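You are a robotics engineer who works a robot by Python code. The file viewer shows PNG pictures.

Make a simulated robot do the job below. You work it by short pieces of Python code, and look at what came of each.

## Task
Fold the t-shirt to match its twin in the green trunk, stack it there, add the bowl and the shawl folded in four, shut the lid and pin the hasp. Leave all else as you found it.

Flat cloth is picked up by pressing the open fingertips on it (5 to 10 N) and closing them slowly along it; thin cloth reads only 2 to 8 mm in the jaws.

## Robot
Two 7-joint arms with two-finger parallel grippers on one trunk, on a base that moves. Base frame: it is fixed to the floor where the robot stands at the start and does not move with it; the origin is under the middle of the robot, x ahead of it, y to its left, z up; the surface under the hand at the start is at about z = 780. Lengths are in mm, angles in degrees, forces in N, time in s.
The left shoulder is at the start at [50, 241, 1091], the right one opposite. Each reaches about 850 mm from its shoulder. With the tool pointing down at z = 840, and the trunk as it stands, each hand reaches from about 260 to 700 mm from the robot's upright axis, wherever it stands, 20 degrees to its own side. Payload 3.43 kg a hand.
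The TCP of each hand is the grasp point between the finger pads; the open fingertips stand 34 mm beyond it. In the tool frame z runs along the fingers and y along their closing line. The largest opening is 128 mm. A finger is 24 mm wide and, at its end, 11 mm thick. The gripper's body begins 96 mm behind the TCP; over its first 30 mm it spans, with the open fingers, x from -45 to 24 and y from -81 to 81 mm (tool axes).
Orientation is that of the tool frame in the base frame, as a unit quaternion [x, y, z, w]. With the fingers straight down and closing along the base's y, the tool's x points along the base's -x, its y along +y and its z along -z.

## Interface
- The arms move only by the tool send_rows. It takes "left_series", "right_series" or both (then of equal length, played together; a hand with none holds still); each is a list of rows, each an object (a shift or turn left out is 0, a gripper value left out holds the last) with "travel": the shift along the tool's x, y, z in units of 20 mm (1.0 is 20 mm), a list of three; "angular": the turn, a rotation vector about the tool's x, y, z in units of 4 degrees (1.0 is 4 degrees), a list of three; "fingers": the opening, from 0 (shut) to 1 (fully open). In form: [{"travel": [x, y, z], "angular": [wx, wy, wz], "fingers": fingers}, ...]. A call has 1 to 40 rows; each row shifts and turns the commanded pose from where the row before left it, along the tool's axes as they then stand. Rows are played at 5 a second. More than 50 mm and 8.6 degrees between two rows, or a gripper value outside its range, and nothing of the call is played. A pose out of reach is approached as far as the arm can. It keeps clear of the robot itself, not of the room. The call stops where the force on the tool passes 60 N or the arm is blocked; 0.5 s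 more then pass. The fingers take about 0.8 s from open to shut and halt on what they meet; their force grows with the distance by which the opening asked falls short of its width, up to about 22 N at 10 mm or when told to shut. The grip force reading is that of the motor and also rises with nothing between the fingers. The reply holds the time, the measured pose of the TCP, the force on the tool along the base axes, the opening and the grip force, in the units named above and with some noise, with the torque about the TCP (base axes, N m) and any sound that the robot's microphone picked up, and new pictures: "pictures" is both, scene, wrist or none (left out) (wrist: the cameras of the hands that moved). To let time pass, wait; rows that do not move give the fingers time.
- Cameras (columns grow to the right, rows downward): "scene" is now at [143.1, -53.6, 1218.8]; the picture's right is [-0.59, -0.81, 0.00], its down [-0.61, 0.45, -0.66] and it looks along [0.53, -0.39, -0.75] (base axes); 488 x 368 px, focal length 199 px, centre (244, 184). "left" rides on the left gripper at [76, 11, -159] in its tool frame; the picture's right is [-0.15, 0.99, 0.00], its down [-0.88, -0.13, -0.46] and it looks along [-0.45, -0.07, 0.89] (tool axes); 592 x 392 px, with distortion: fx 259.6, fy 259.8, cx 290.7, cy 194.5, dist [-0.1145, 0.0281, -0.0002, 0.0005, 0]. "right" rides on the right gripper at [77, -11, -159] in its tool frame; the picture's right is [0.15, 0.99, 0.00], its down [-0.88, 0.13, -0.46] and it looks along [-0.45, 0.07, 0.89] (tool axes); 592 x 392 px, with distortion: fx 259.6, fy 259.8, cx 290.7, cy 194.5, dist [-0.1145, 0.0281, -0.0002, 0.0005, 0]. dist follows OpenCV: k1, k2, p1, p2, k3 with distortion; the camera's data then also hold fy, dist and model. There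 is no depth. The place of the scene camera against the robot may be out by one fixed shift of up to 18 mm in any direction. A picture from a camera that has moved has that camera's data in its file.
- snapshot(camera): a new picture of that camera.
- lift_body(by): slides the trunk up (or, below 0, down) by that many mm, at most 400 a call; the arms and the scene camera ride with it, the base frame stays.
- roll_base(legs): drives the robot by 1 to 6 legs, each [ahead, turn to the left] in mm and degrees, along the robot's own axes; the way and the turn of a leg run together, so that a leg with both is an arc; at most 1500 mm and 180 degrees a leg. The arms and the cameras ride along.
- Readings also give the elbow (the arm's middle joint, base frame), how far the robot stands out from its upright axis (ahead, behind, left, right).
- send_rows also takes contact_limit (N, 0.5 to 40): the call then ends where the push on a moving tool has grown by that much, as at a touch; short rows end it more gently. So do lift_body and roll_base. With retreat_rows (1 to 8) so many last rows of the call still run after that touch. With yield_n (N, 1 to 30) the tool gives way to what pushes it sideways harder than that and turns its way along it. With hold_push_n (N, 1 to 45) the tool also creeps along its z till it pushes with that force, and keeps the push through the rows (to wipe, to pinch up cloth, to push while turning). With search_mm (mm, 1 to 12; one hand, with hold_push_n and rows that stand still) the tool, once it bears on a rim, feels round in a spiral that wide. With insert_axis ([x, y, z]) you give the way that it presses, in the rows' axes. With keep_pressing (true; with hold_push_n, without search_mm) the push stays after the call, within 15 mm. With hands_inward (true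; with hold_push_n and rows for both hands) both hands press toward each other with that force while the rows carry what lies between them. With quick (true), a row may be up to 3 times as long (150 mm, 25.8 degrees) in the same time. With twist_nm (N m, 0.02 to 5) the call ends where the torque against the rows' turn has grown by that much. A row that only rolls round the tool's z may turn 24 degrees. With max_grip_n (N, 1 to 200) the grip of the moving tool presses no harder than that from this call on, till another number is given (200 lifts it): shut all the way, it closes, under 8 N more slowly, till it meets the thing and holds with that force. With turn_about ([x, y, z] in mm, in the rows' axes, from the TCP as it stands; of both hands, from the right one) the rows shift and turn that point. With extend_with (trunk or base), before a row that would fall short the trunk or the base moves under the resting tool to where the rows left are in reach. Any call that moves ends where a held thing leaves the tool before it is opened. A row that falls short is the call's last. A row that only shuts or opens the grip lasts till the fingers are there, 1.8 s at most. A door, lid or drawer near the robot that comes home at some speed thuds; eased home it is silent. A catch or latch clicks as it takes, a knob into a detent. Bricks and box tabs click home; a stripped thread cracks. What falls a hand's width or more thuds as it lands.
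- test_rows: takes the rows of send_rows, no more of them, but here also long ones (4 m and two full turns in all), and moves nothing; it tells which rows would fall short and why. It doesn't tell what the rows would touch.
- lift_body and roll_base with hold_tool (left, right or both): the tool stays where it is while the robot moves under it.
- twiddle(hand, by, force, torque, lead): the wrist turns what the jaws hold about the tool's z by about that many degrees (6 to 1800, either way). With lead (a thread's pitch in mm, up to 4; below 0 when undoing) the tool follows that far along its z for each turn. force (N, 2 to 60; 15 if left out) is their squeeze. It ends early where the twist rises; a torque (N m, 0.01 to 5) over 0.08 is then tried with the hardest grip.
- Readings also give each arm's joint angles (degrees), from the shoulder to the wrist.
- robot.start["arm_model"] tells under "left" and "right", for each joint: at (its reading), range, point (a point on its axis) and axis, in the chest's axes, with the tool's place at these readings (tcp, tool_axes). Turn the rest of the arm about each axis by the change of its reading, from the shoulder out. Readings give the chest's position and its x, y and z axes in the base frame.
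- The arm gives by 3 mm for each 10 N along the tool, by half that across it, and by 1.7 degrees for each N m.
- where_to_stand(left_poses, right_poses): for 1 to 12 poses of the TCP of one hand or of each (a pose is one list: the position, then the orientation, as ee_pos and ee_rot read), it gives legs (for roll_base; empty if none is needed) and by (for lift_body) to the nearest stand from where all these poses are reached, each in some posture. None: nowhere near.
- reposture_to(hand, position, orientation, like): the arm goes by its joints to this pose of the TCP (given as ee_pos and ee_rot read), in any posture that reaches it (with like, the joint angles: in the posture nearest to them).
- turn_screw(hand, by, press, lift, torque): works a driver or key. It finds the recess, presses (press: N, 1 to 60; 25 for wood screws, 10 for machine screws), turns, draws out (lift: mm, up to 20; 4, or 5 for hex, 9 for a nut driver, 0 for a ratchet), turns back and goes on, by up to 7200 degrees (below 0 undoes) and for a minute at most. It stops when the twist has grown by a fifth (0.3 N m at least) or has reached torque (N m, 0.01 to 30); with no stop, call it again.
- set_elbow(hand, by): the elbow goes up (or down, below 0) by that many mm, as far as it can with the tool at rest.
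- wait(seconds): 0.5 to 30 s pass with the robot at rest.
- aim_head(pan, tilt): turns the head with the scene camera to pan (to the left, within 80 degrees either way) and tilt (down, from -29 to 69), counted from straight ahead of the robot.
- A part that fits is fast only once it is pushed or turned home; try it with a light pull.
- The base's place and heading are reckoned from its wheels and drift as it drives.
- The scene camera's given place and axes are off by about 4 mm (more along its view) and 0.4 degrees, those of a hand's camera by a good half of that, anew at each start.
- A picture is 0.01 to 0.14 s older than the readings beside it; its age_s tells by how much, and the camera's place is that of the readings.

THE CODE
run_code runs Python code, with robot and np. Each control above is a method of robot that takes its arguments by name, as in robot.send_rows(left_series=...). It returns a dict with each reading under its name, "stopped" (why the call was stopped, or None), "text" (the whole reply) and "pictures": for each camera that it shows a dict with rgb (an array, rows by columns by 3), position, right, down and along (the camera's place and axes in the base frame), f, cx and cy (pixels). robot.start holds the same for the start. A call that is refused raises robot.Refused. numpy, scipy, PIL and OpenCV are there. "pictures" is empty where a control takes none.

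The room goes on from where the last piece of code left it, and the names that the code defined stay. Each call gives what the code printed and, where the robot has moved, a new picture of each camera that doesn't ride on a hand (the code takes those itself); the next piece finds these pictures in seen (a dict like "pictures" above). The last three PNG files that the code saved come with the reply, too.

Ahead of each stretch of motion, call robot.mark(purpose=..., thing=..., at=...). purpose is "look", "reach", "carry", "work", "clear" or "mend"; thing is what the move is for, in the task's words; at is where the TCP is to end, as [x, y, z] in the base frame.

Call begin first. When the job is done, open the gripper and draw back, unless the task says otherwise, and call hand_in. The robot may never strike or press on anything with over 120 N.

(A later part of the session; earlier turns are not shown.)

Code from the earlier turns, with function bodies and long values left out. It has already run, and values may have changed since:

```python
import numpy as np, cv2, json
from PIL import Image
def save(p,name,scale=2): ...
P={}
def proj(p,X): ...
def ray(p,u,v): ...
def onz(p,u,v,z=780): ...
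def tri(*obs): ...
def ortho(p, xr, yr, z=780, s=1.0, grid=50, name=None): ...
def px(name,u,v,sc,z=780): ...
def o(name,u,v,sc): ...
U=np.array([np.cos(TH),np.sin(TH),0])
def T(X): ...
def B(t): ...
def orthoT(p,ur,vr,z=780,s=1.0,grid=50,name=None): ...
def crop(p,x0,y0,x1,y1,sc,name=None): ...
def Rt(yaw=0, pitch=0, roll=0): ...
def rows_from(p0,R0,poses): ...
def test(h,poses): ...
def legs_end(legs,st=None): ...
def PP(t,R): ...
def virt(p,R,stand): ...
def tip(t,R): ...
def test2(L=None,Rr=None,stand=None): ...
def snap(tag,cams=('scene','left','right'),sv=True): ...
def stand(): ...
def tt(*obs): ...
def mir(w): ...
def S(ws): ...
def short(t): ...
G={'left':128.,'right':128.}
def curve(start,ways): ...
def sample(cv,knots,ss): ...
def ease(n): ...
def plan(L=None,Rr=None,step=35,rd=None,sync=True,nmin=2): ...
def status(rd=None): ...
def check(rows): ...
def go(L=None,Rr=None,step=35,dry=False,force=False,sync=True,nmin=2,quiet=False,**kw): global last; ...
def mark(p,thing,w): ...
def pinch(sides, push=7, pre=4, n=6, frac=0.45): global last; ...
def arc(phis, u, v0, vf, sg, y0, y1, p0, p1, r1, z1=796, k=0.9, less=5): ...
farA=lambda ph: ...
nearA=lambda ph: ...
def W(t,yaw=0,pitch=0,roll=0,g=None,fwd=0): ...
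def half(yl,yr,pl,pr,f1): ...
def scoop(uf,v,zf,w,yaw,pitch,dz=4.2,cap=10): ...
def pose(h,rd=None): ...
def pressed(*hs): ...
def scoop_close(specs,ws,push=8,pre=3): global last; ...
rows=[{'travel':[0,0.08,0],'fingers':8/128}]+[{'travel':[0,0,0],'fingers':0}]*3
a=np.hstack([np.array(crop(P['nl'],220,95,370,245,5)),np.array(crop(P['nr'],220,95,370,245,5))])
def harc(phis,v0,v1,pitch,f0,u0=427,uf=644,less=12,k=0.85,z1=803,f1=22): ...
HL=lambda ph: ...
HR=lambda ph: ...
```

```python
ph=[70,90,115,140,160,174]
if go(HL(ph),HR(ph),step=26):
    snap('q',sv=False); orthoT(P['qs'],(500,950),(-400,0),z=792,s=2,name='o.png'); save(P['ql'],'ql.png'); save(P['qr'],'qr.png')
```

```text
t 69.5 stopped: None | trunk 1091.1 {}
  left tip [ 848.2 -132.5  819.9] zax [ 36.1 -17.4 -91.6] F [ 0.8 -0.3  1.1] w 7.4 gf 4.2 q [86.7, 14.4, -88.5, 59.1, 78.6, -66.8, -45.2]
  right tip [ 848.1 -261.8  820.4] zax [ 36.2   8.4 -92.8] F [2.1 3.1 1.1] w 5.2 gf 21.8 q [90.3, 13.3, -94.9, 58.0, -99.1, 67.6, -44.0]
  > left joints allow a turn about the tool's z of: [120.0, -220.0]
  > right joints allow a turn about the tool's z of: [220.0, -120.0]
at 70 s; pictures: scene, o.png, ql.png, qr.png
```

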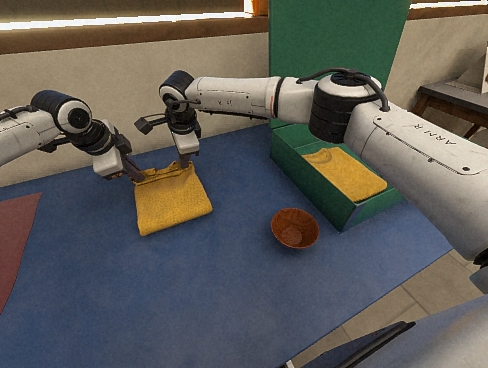

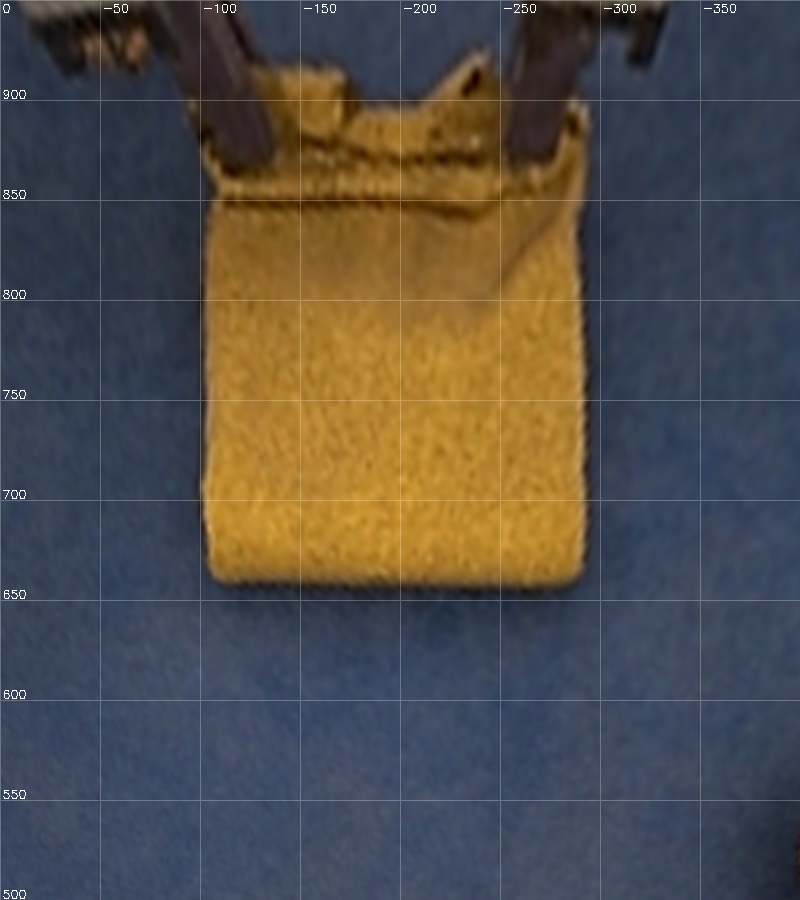

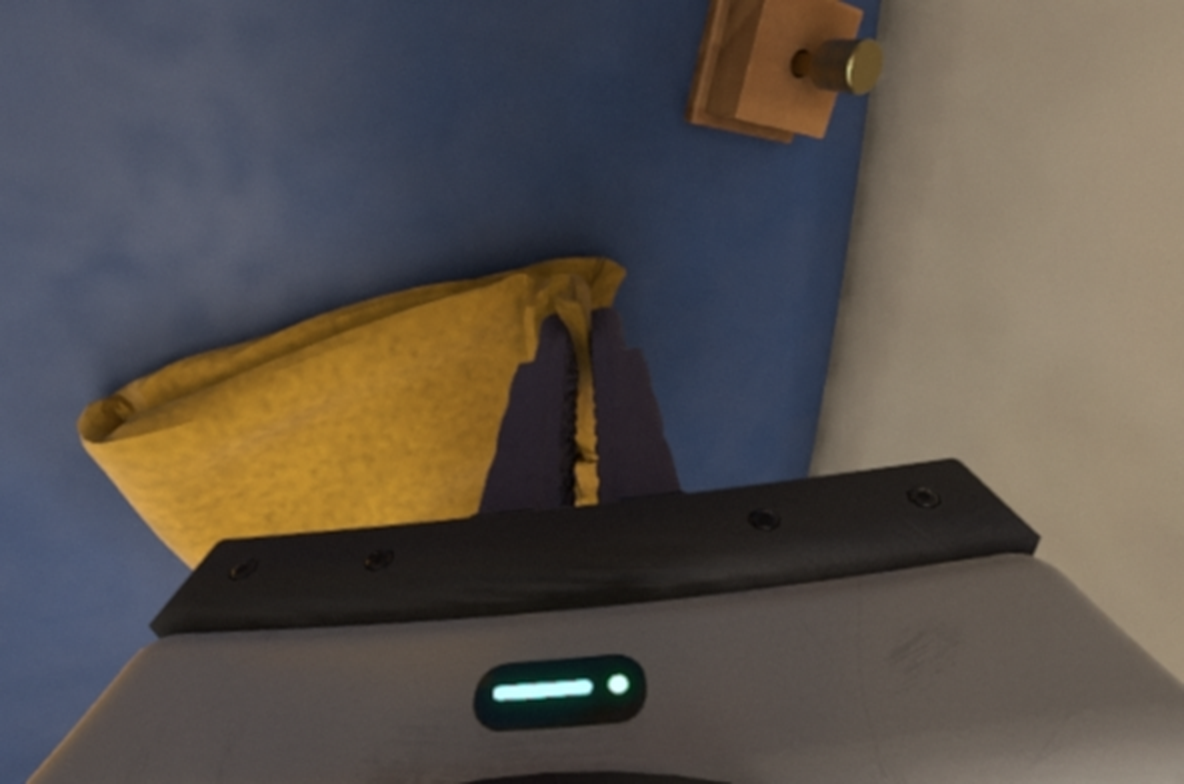

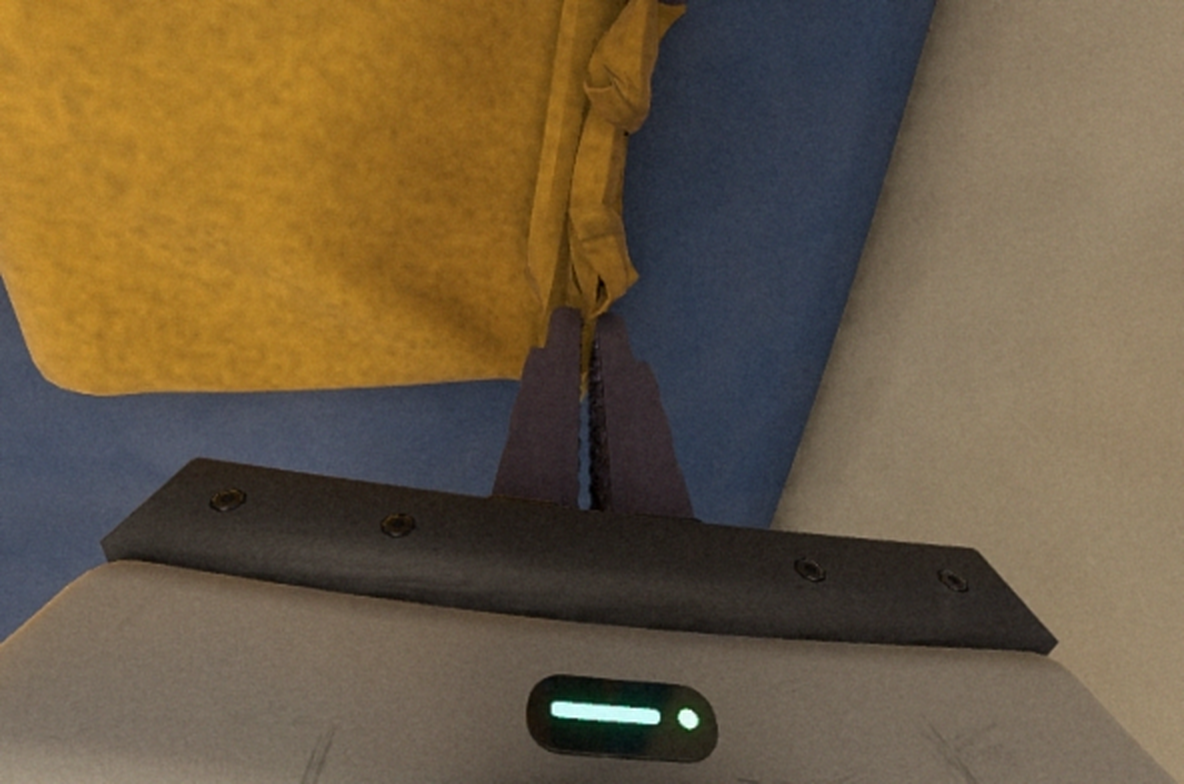

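```python
print(T(px('ql',627,271,2,784)),T(px('ql',80,422,2,793)),T(px('qr',48,378,2,793)))
print('pin',tt(o('ql',863,66,2),o('el',961,377,2)),'hole',tt(o('ql',802,64,2),o('el',920,360,2)))
L=[W([838,-133,801],-90,10,0,0,22)]; Rr=[W([838,-262,801],-90,-5,0,0,22)]
if go(L,Rr,step=8,quiet=True):
    L=[W([846,-133,804],-90,10,0,26,22),W([858,-133,804],-90,10,0,26,23),W([880,-133,803],-90,10,0,26,26),W([880,-130,835],-90,10,0,26,28)]
    Rr=[W([847,-262,803],-90,-5,0,26,22),W([858,-262,803],-90,-5,0,26,23),W([880,-262,802],-90,-5,0,26,26),W([880,-262,835],-90,-5,0,26,28)]
    mark('clear','t-shirt hem',Rr[-1])
    if go(L,Rr,step=9):
        snap('r',sv=False); orthoT(P['rs'],(500,950),(-400,0),z=792,s=2,name='o.png'); save(P['rl'],'rl.png'); save(P['rr'],'rr.png')
```

```text
[ 887.2 -126.   784. ] [ 663.1 -107.1  793. ] [ 657.  -287.1  793. ]
pin (array([961.4, -48.9, 837.7]), array([1.1, 1.1])) hole (array([962.3, -50. , 807.8]), array([0.1, 0.1]))
t 73.8 stopped: None | trunk 1091.0 {}
  left tip [ 880.  -130.2  833.9] zax [ 45.9 -17.7 -87.1] F [ 0.8 -0.6 -1.6] w 26.3 gf 0.0 q [87.3, 14.0, -89.1, 57.2, 75.3, -61.8, -45.6]
  right tip [ 880.5 -262.4  834.5] zax [ 46.8   9.1 -87.9] F [1.  0.6 0.4] w 25.9 gf 0.2 q [90.6, 13.0, -95.4, 56.8, -103.3, 62.3, -43.3]
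  > left joints allow a turn about the tool's z of: [120.0, -220.0]
  > right joints allow a turn about the tool's z of: [220.0, -130.0]
at 74 s; pictures: scene, o.png, rl.png, rr.png
```

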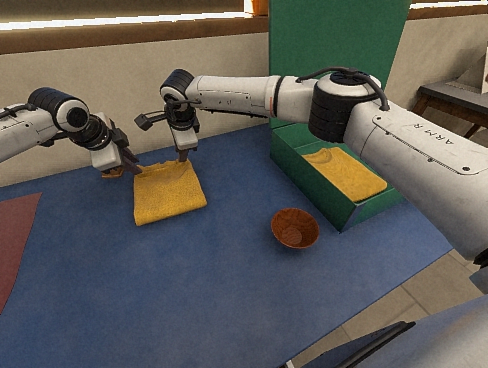

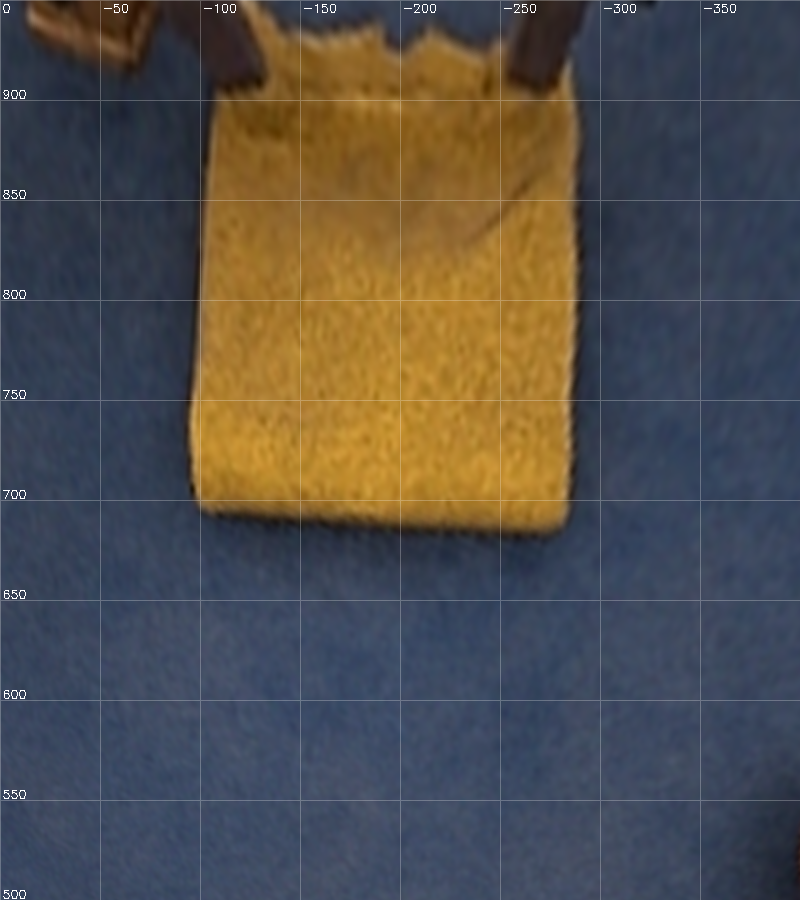

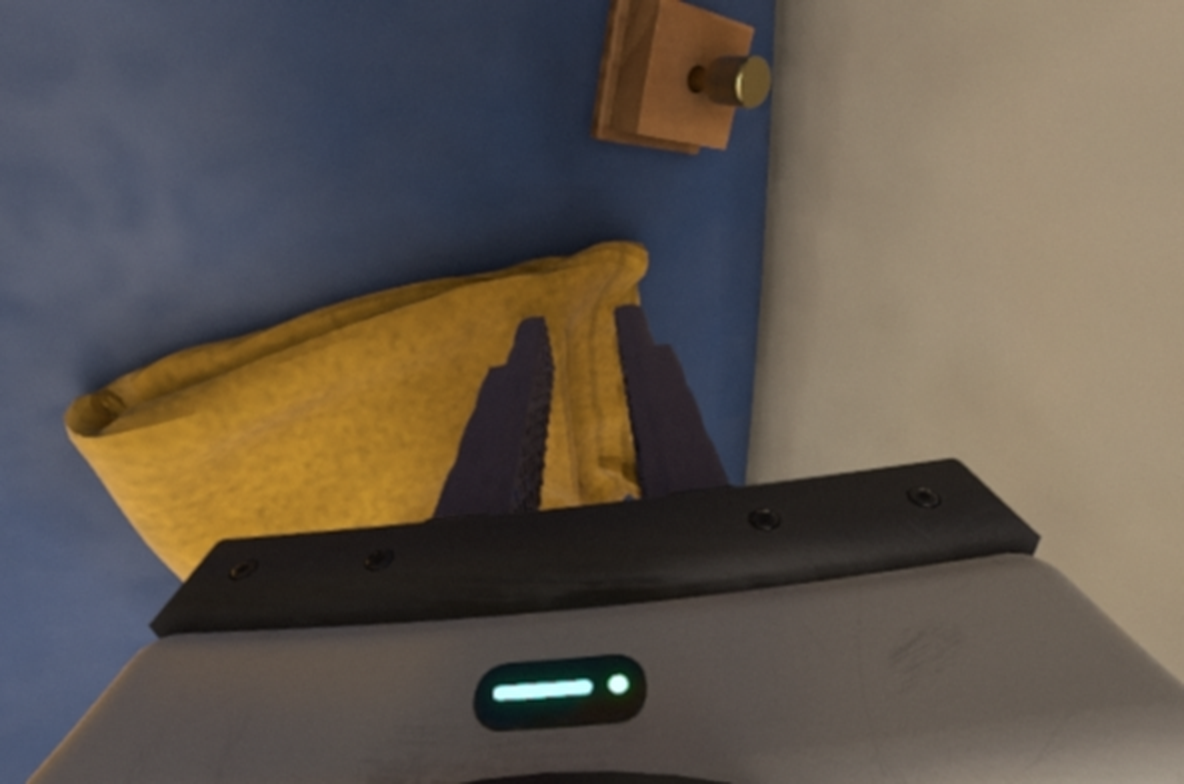

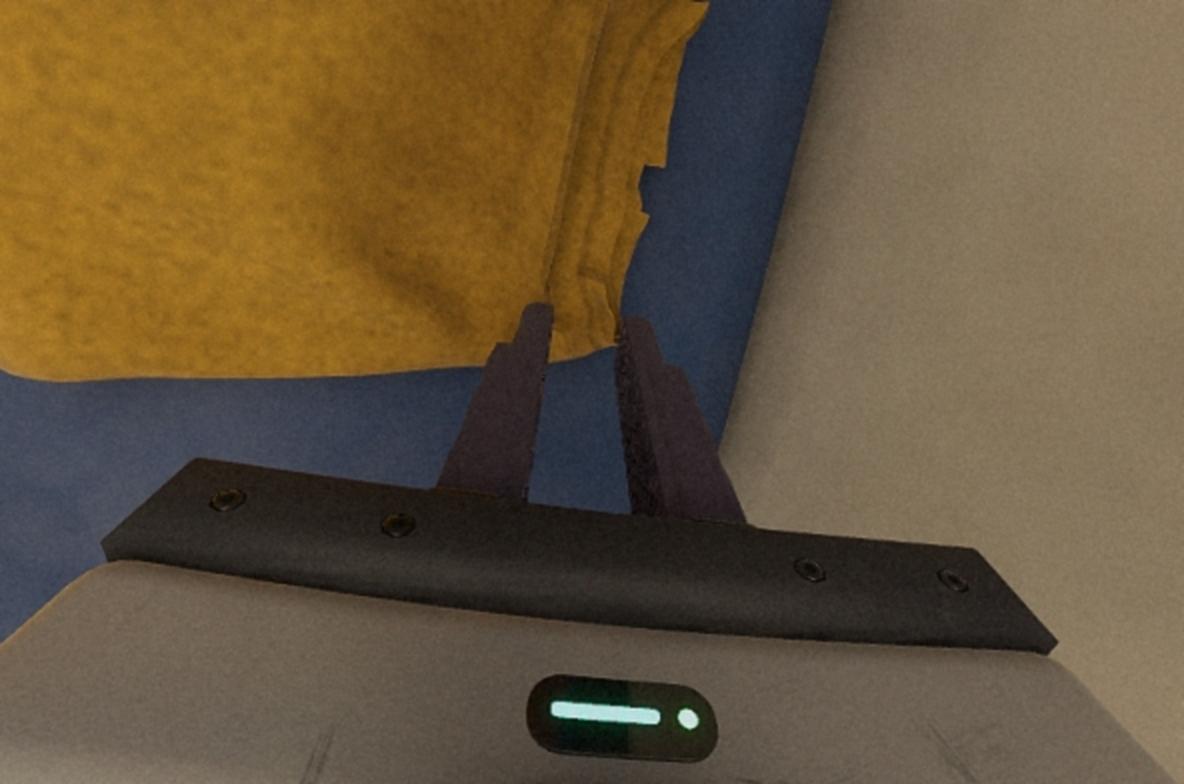

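```python
path=[W([700,-192,830],-90,0,0,34,6),W([700,-192,790],-90,0,0,34,6),W([720,-195,900],-90,0,0,0,10),W([740,-200,1040],-90,0,0,0,18),W([660,-300,1140],-150,0,0,0,15),W([640,-480,1160],-210,0,0,0,15),W([680,-680,1160],-268,0,0,0,18),W([770,-695,1040],-270,0,0,0,22),W([640,-695,920],-270,0,0,0,20),W([525,-695,815],-270,0,0,0,18)]
print(test2(None,path))
L=[W([830,-110,900],-80,8,0,40,22),W([560,40,960],-30,15,0,40,0)]
Rr=[W([800,-230,865],-90,-3,0,30,18),W([702,-192,835],-90,0,0,34,6)]
mark('reach','folded t-shirt',Rr[-1])
if go(L,Rr,step=36):
    snap('s',sv=False); orthoT(P['ss'],(500,980),(-400,0),z=792,s=2,name='o.png'); save(P['sl'],'sl.png'); save(P['sr'],'sr.png')
```

```text
every row is in reach
t 77.1 stopped: None | trunk 1090.8 {}
  left tip [560.4  40.3 960.1] zax [ 23.  -12.9 -96.5] F [ 1.5 -1.4 -1.1] w 40.3 gf 0.2 q [104.7, 65.2, -78.3, 127.2, 101.6, -93.3, 34.3]
  right tip [ 701.8 -191.3  834. ] zax [ 11.   -0.7 -99.4] F [2.3 1.9 1.8] w 32.9 gf 0.0 q [95.1, 8.1, -95.4, 73.3, -89.7, 84.5, -25.1]
  > left joints allow a turn about the tool's z of: [200.0, -140.0]
  > right joints allow a turn about the tool's z of: [190.0, -140.0]
at 77 s; pictures: scene, o.png, sl.png, sr.png
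```

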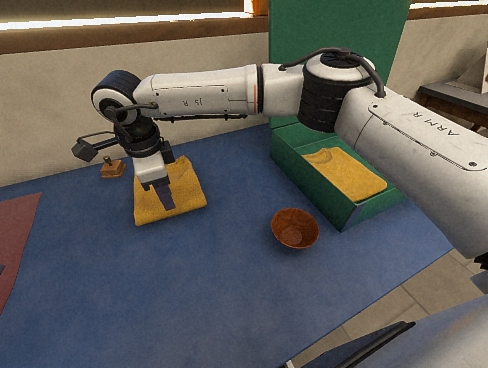

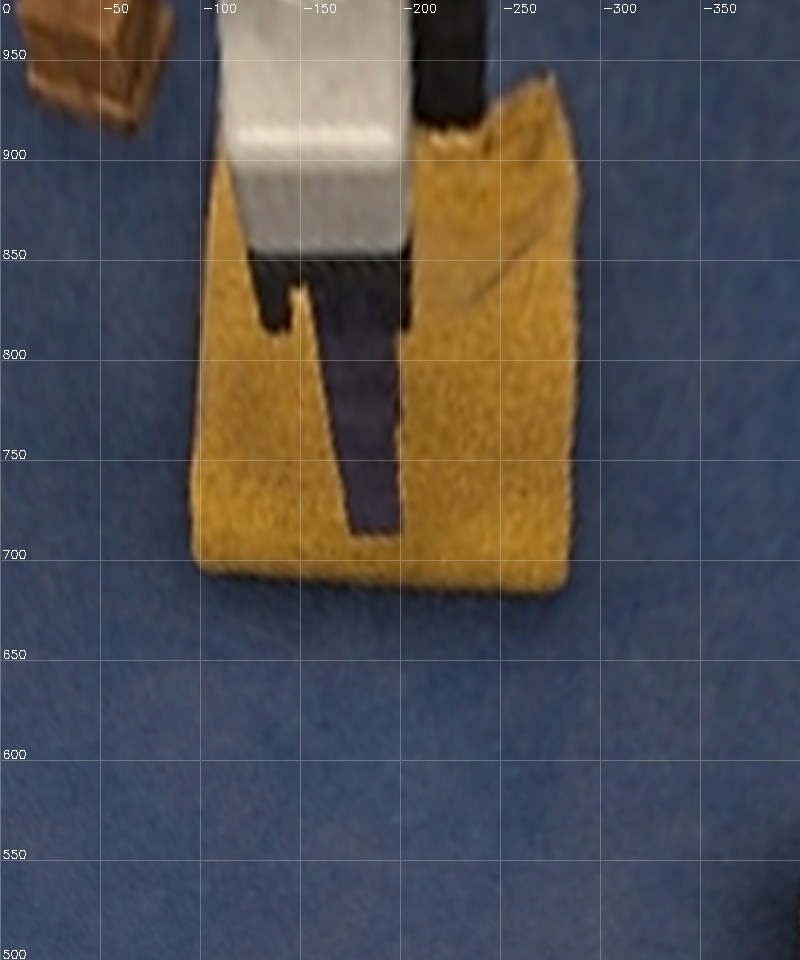

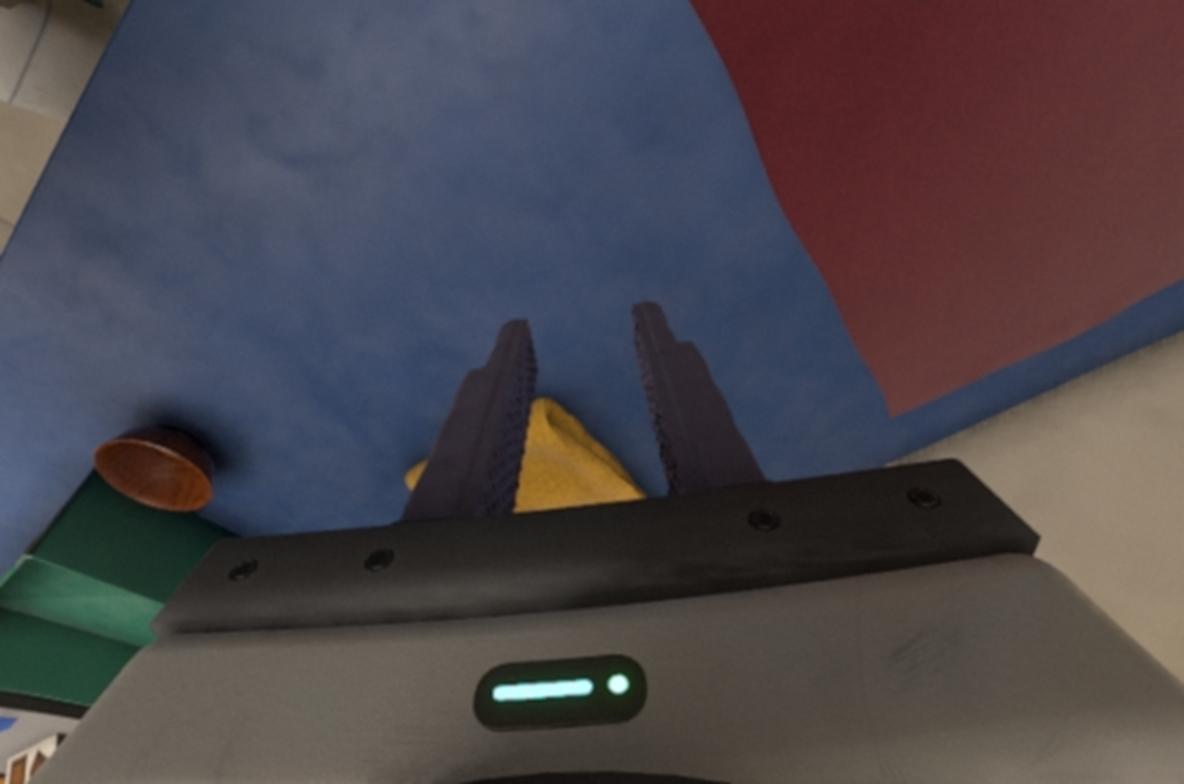

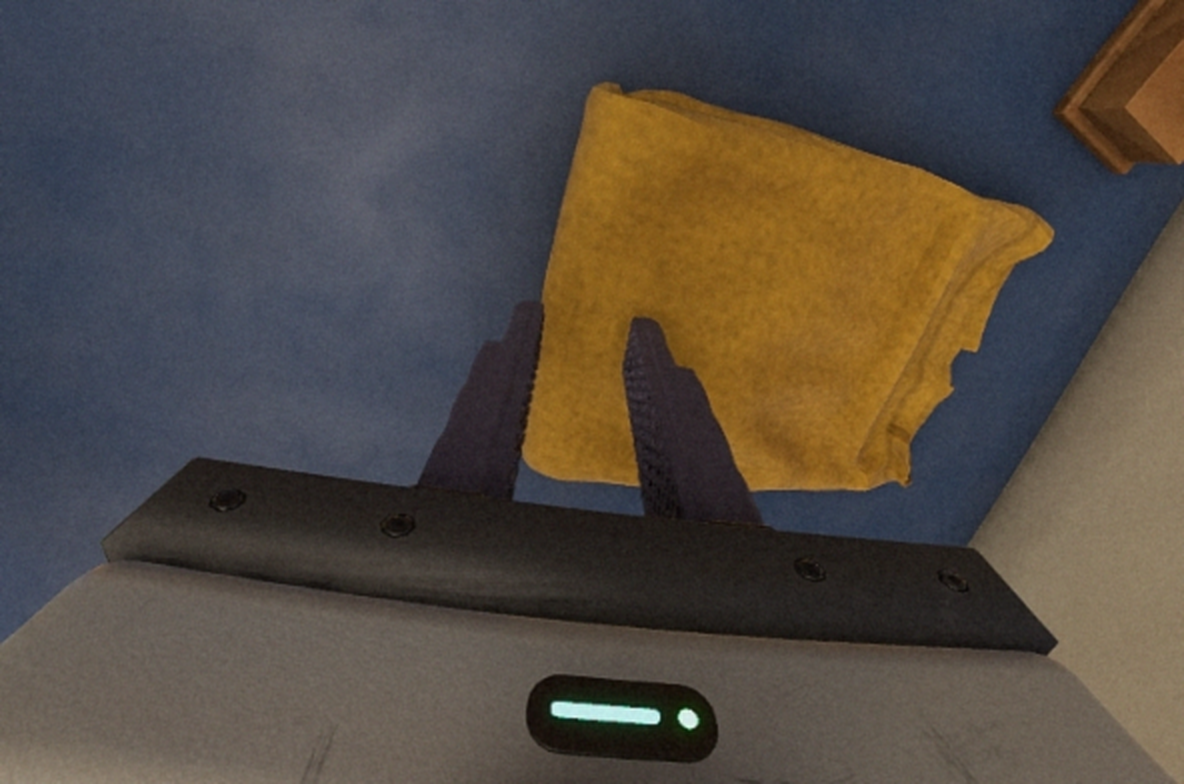

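```python
print(T(px('sr',590,95,2,793)),T(px('sr',522,450,2,793)),T(px('sr',545,285,2,793)))
f=lambda w:scoop(724,-191.5,790,w,-93,0,dz=5.5,cap=9)
if go(None,[f(37)],step=14,quiet=True):
    mark('work','clamp the folded t-shirt at its fold',f(10))
    scoop_close({'right':f},[37,31,25,19,13,8],push=6,pre=4)
    snap('t',sv=False); orthoT(P['ts'],(500,980),(-400,0),z=792,s=2,name='o.png'); save(P['tr'],'tr.png')
```

```text
[ 695.6 -100.8  793. ] [ 684.6 -273.5  793. ] [ 686.9 -181.8  793. ]
t 81.3 stopped: None | trunk 1090.8 {}
  left tip [560.4  40.2 960.2] zax [ 23.  -12.9 -96.5] F [ 0.8 -1.1 -0.8] w 40.3 gf 0.1 q [104.7, 65.1, -78.3, 127.1, 101.6, -93.4, 34.3]
  right tip [ 719.6 -191.6  790.3] zax [ 15.7   0.4 -98.8] F [0.4 1.9 6. ] w 6.3 gf 12.2 q [91.0, 7.8, -98.1, 71.9, -94.7, 78.5, -22.4]
  > right joints allow a turn about the tool's z of: [190.0, -150.0]
at 81 s; pictures: scene, o.png, tr.png
```

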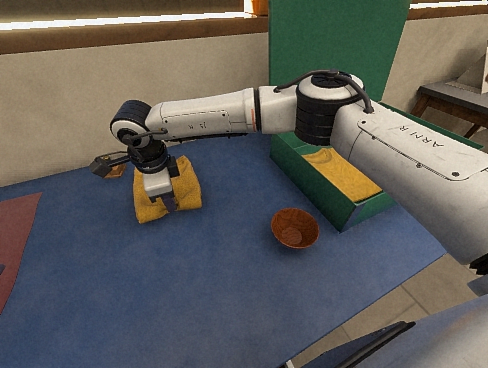

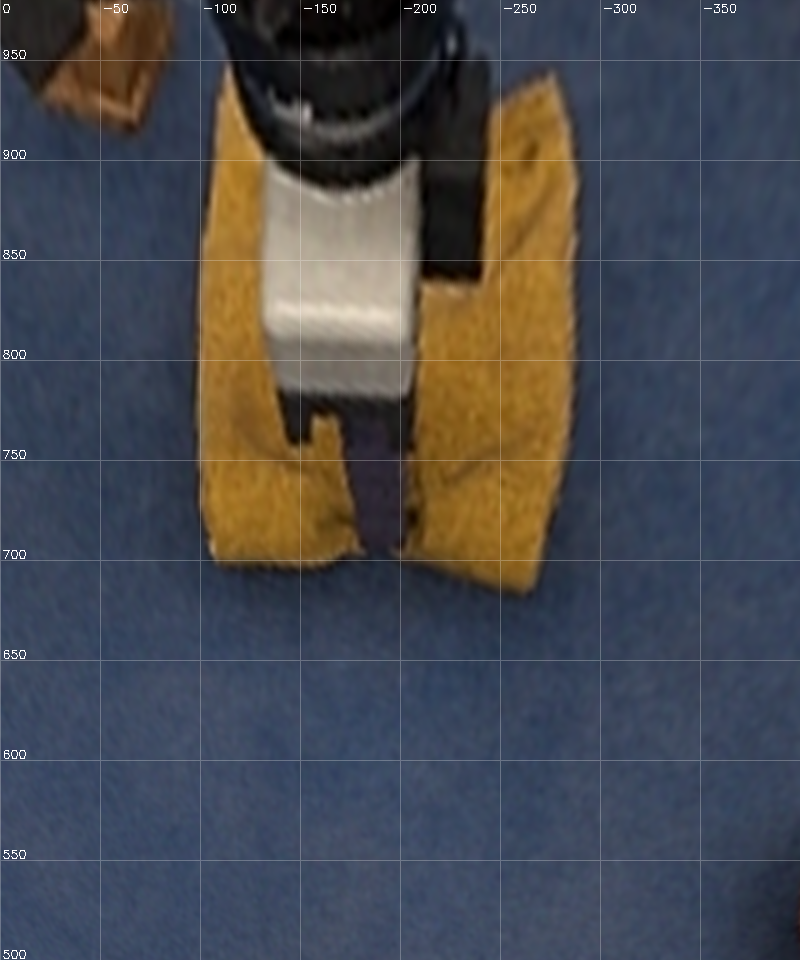

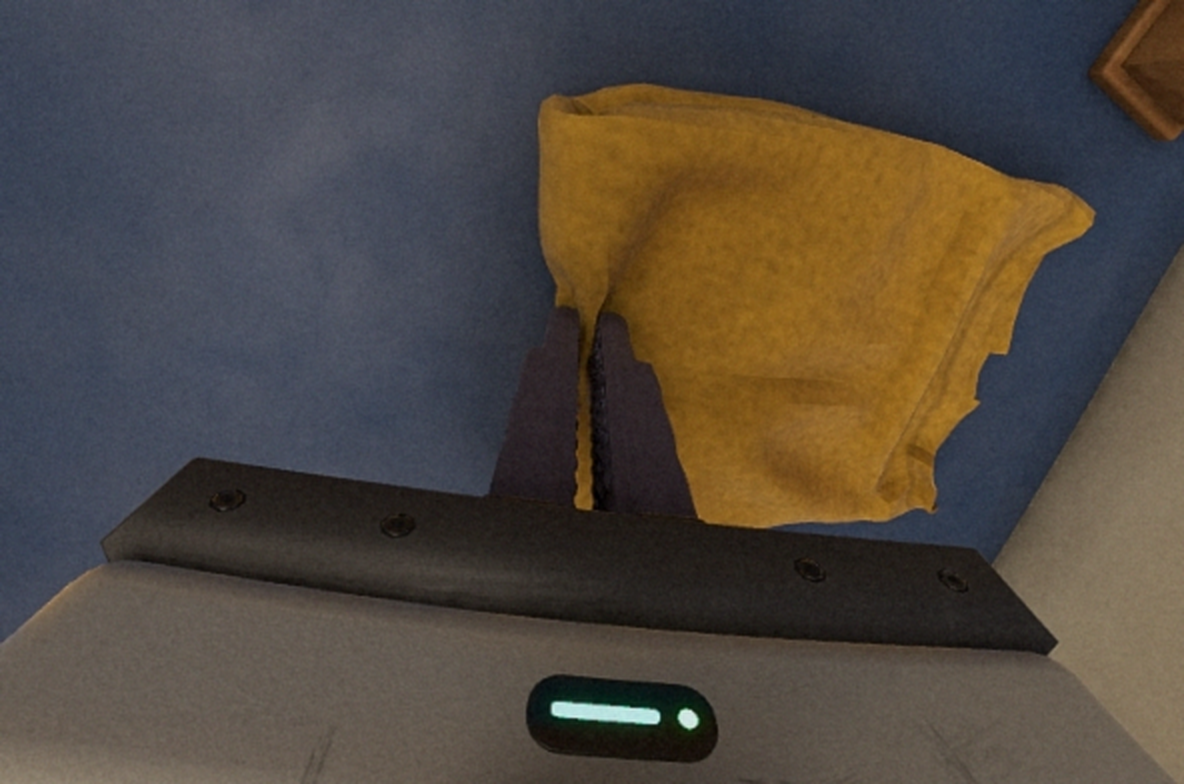

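```python
pressed('right')
Rr=[W([724,-191.5,830],-93,0,0,0,10),W([745,-193,930],-93,0,0,0,14),W([745,-200,1050],-95,0,0,0,17)]
mark('carry','folded t-shirt',W([525,-695,815],-270,0,0,0,18))
if go(None,Rr,step=24):
    snap('u',sv=False); crop(P['us'],60,20,300,250,5,'c.png'); save(P['ur'],'ur.png'); save(P['ul'],'ul.png')
```

```text
t 84.3 stopped: None | trunk 1090.8 {}
  left tip [560.6  40.3 960. ] zax [ 22.8 -12.8 -96.5] F [ 0.6 -1.2 -0.6] w 40.3 gf 0.2 q [104.7, 65.1, -78.3, 127.1, 101.6, -93.4, 34.3]
  right tip [ 745.8 -200.  1050.1] zax [ 28.5  -0.4 -95.9] F [-1.   1.  -0.7] w 5.2 gf 22.0 q [114.0, 4.3, -86.5, 59.0, -85.8, 97.3, -30.5]
  > right joints allow a turn about the tool's z of: [200.0, -140.0]
at 86 s; pictures: scene, c.png, ur.png, ul.png
```

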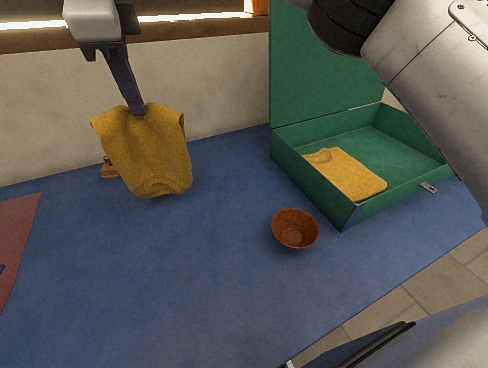

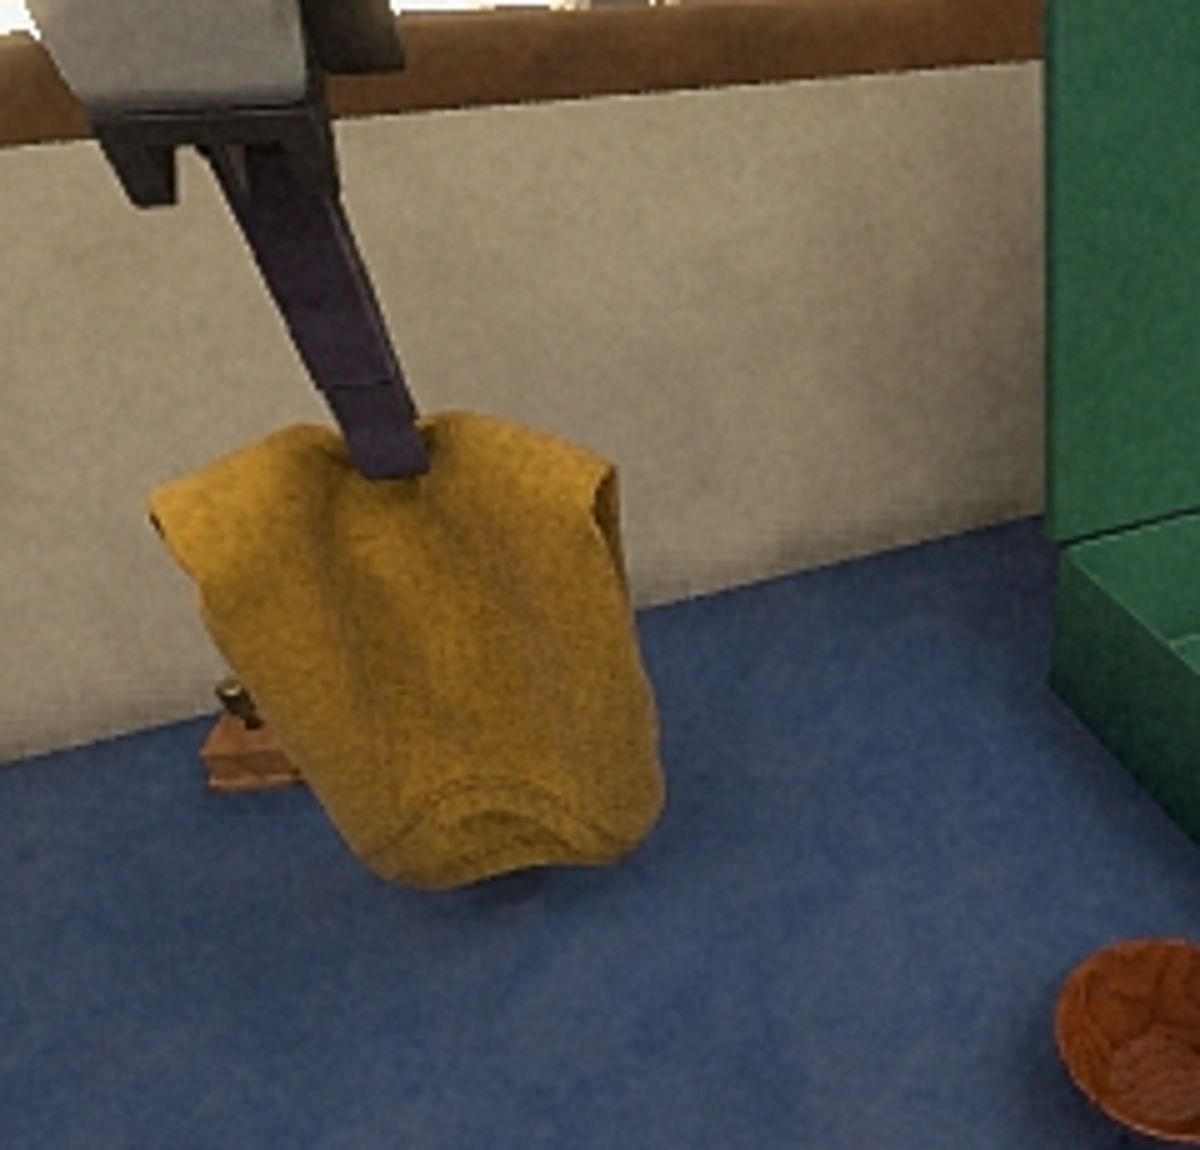

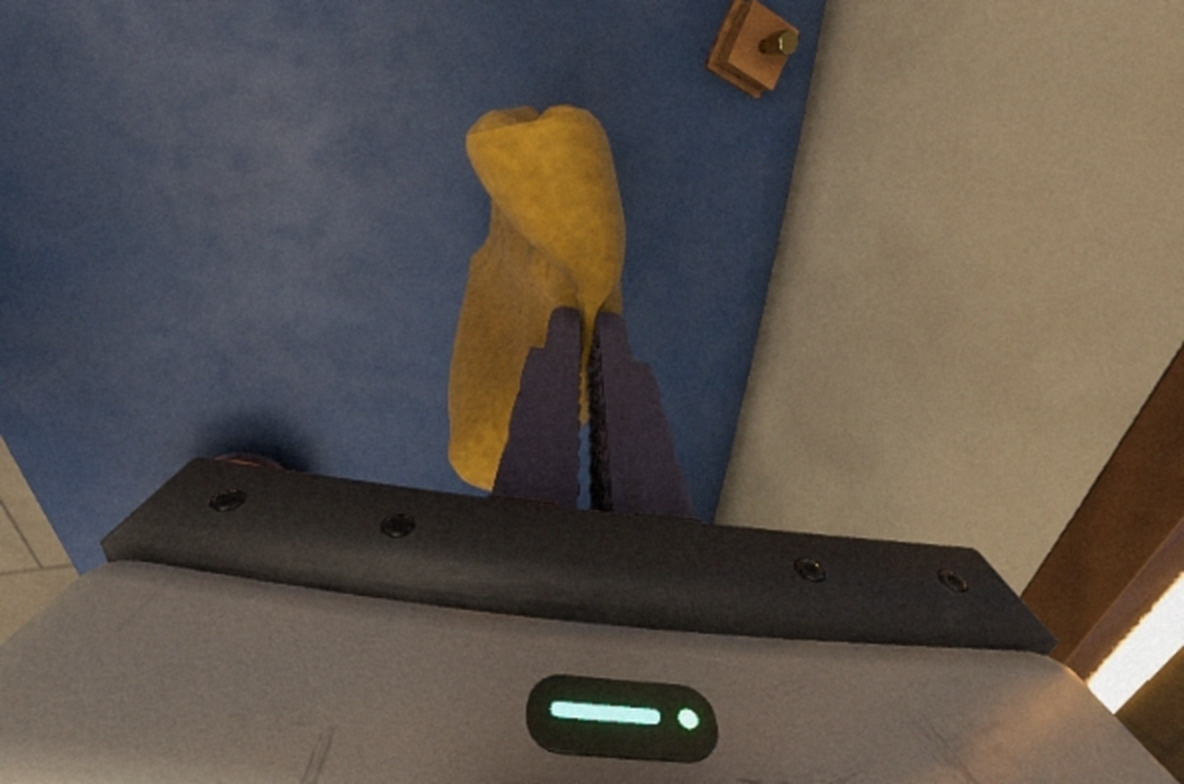

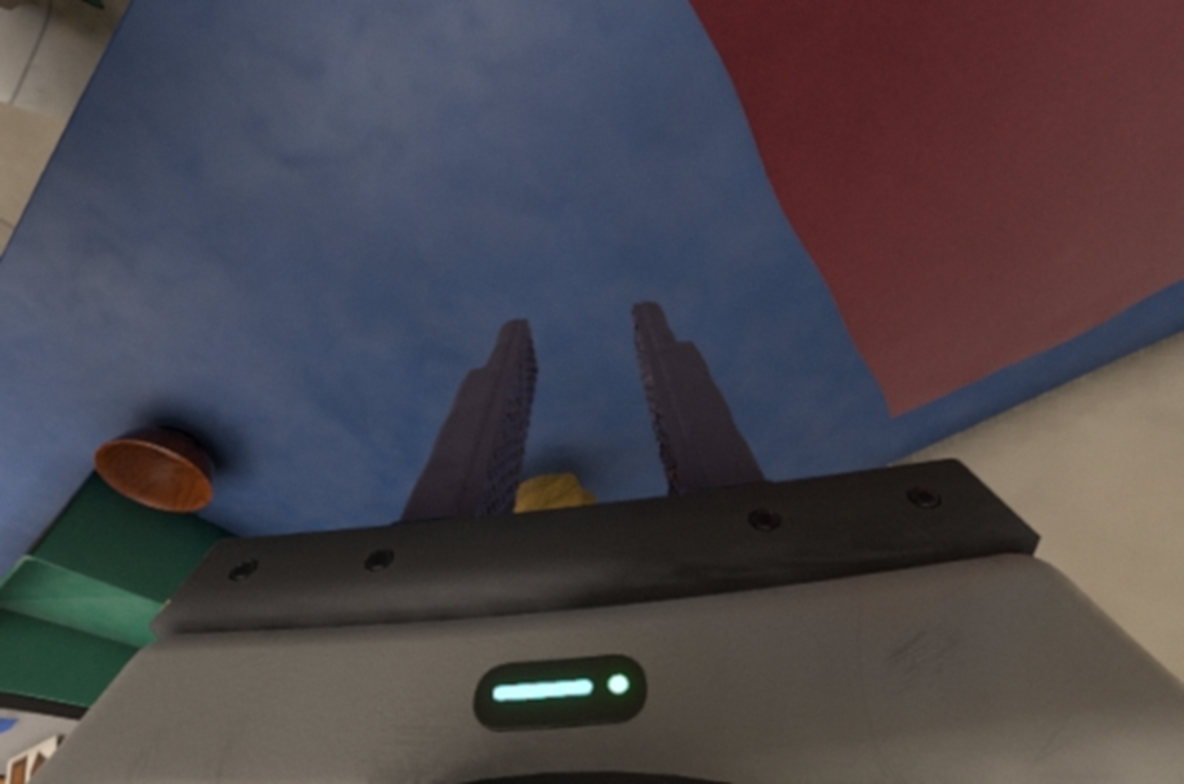

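```python
def onu(p,x,y,u):
    o_,d=ray(p,x,y); return T(o_+d*(u-o_@U)/(d@U))
for uu in (730,750,770): print(onu(P['us'],146,197,uu),onu(P['us'],184,192,uu))
print('lid left edge',onu(P['as'],269,0,830), 'lid: ',tt(o('as',805,10,3),o('il',25,680,2)))
Rr=[W([700,-240,1120],-120,0,0,0,15),W([660,-330,1175],-160,0,0,0,13),W([640,-480,1185],-210,0,0,0,13),W([665,-640,1180],-258,0,0,0,16),W([715,-695,1130],-270,0,0,0,19),W([750,-695,1090],-270,0,0,0,21)]
if go(None,Rr,step=32):
    snap('v',sv=False); crop(P['vs'],230,0,488,250,4,'c.png'); save(P['vr'],'vr.png')
```

```text
[ 730.  -143.5  845.2] [ 730.  -234.9  821.1]
[ 750.  -139.5  826.5] [ 750.  -235.4  801.2]
[ 770.  -135.5  807.8] [ 770.  -235.9  781.4]
lid left edge [ 830.  -526.2 1201.3] lid:  (array([ 590. , -437.4, 1129.6]), array([92.1, 92.1]))
t 92.6 stopped: None | trunk 1091.1 {}
  left tip [560.4  40.5 959.9] zax [ 23.  -12.9 -96.5] F [ 0.4 -0.2 -0.6] w 40.3 gf 0.0 q [104.6, 65.2, -78.3, 127.1, 101.5, -93.3, 34.3]
  right tip [ 748.8 -695.4 1087.4] zax [ 36.2   0.1 -93.2] F [1.6 1.4 1.2] w 4.4 gf 22.2 q [131.9, 51.0, -116.8, 50.5, -73.2, 90.2, 86.4]
  > right joints allow a turn about the tool's z of: [90.0, -260.0]
at 95 s; pictures: scene, c.png, vr.png
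```

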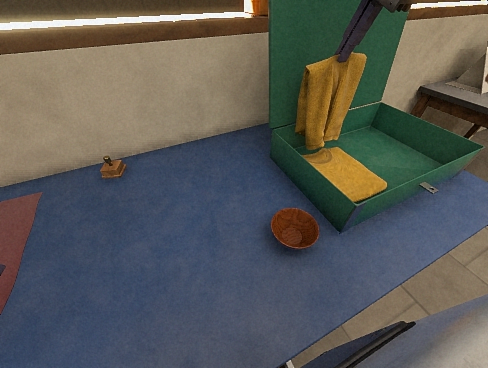

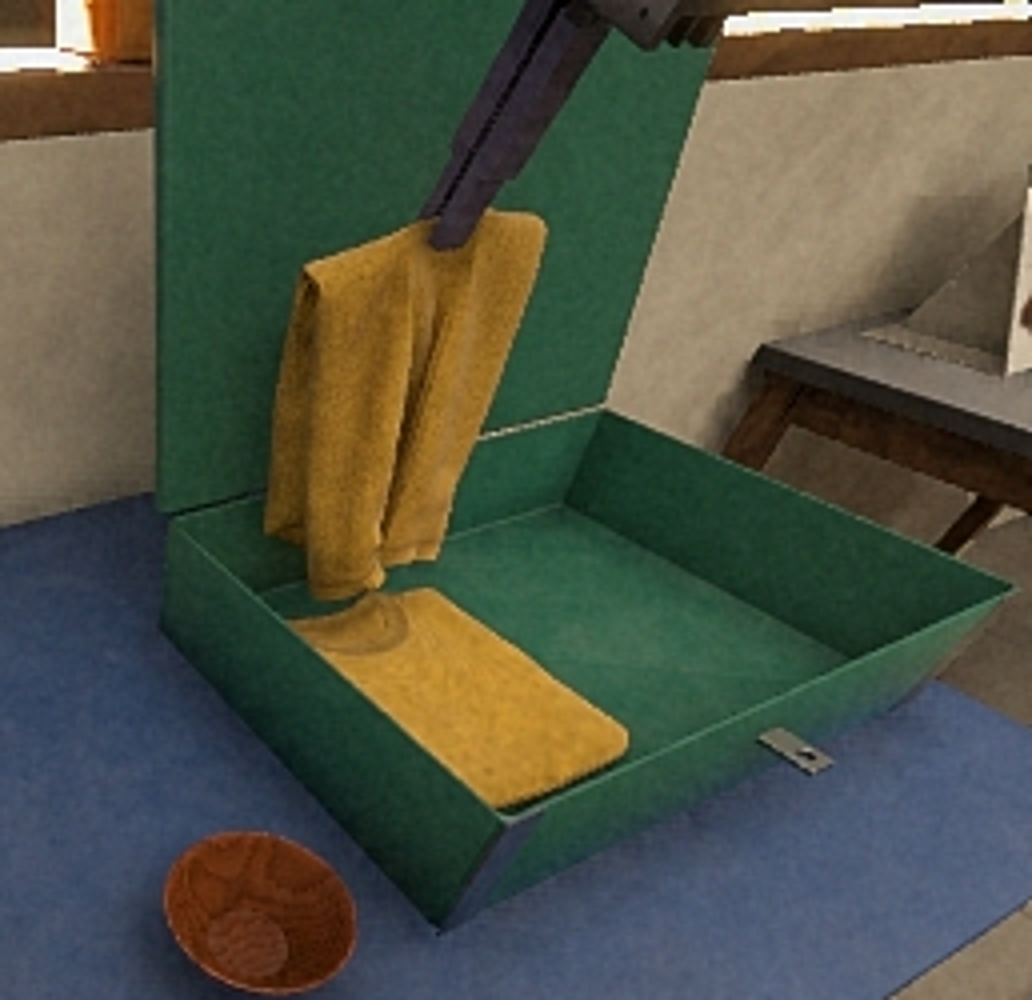

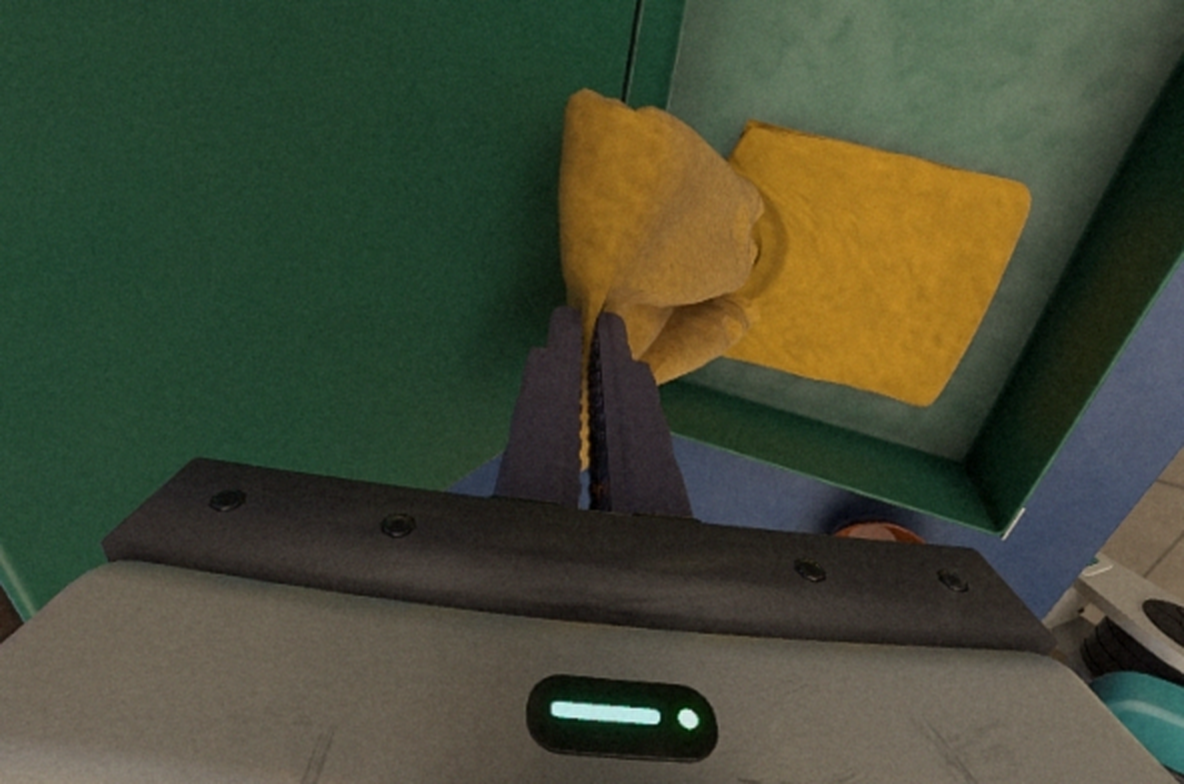

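```python
def oc(name,x,y,x0,y0,sc): return (P[name],x0+(x+.5)/sc-.5,y0+(y+.5)/sc-.5)
print('left lobe',tt(oc('vs',350,598,230,0,4),o('vr',748,325,2)))
print('right lobe',tt(oc('vs',412,562,230,0,4),o('vr',762,225,2)))
print('fold R corner',tt(oc('vs',545,222,230,0,4),o('vr',583,90,2)))
print('tips',tt(oc('vs',440,245,230,0,4),o('vr',588,325,2)))
print('twin NR',tt(o('vr',1028,186,2),o('ar',272,14,2)),'NL',tt(o('vr',930,404,2),o('ar',538,52,2)),'FR',tt(o('vr',752,123,2),o('ar',286,311,2)))
print('trunk NL top',tt(o('vr',1003,532,2),o('as',1066,611,3)),'floor',T(px('vr',966,459,2,783)))
orthoT(P['vr'],(430,850),(-900,-500),z=800,s=2,name='o.png');
```

```text
left lobe (array([ 689.2, -651.9,  862.6]), array([1.5, 1.5]))
right lobe (array([ 701. , -727. ,  866.8]), array([3.9, 3.9]))
fold R corner (array([ 753.8, -788.3, 1091.5]), array([6.5, 6.5]))
tips (array([ 748.5, -701.2, 1084.8]), array([1., 1.]))
twin NR (array([ 514.4, -792.5,  787.7]), array([0., 0.])) NL (array([ 518.6, -606. ,  797.2]), array([2.2, 2.2])) FR (array([ 729.6, -797.8,  794.5]), array([1.9, 1.9]))
trunk NL top (array([ 464.5, -558.4,  893.7]), array([2.7, 2.7])) floor [ 460.3 -560.   783. ]
at 95 s; pictures: o.png
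```

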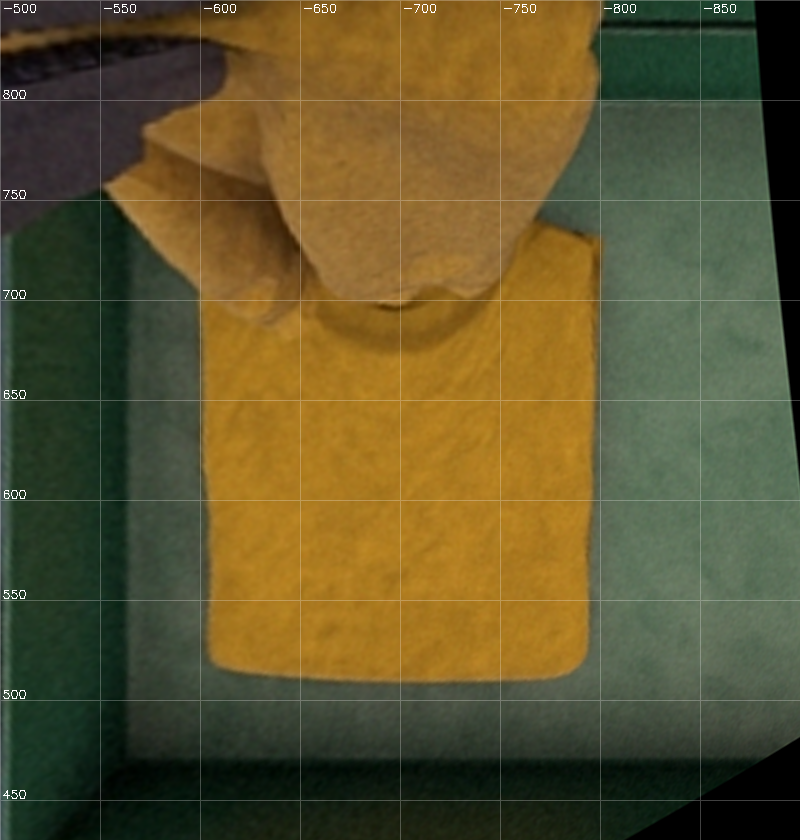

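```python
Rr=[W([782,-701,1060],-270,0,0,0,25),W([786,-701,1018],-270,0,0,0,27),W([750,-701,1010],-270,0,0,0,27),W([690,-701,998],-270,0,0,0,27)]
if go(None,Rr,step=16):
    snap('w',sv=False); crop(P['ws'],230,0,488,250,4,'c.png'); save(P['wr'],'wr.png')
```

```text
t 98.0 stopped: None | trunk 1091.2 {}
  left tip [560.4  40.5 959.8] zax [ 22.8 -12.8 -96.5] F [ 0.9  0.2 -1.4] w 40.3 gf 0.1 q [104.6, 65.2, -78.3, 127.1, 101.5, -93.3, 34.3]
  right tip [ 690.1 -700.7  998.4] zax [ 45.6   0.4 -89. ] F [2.2 2.2 1.9] w 4.4 gf 22.0 q [135.9, 76.9, -118.3, 86.8, -84.8, 80.3, 97.8]
  > right joints allow a turn about the tool's z of: [70.0, -270.0]
at 98 s; pictures: scene, c.png, wr.png
```

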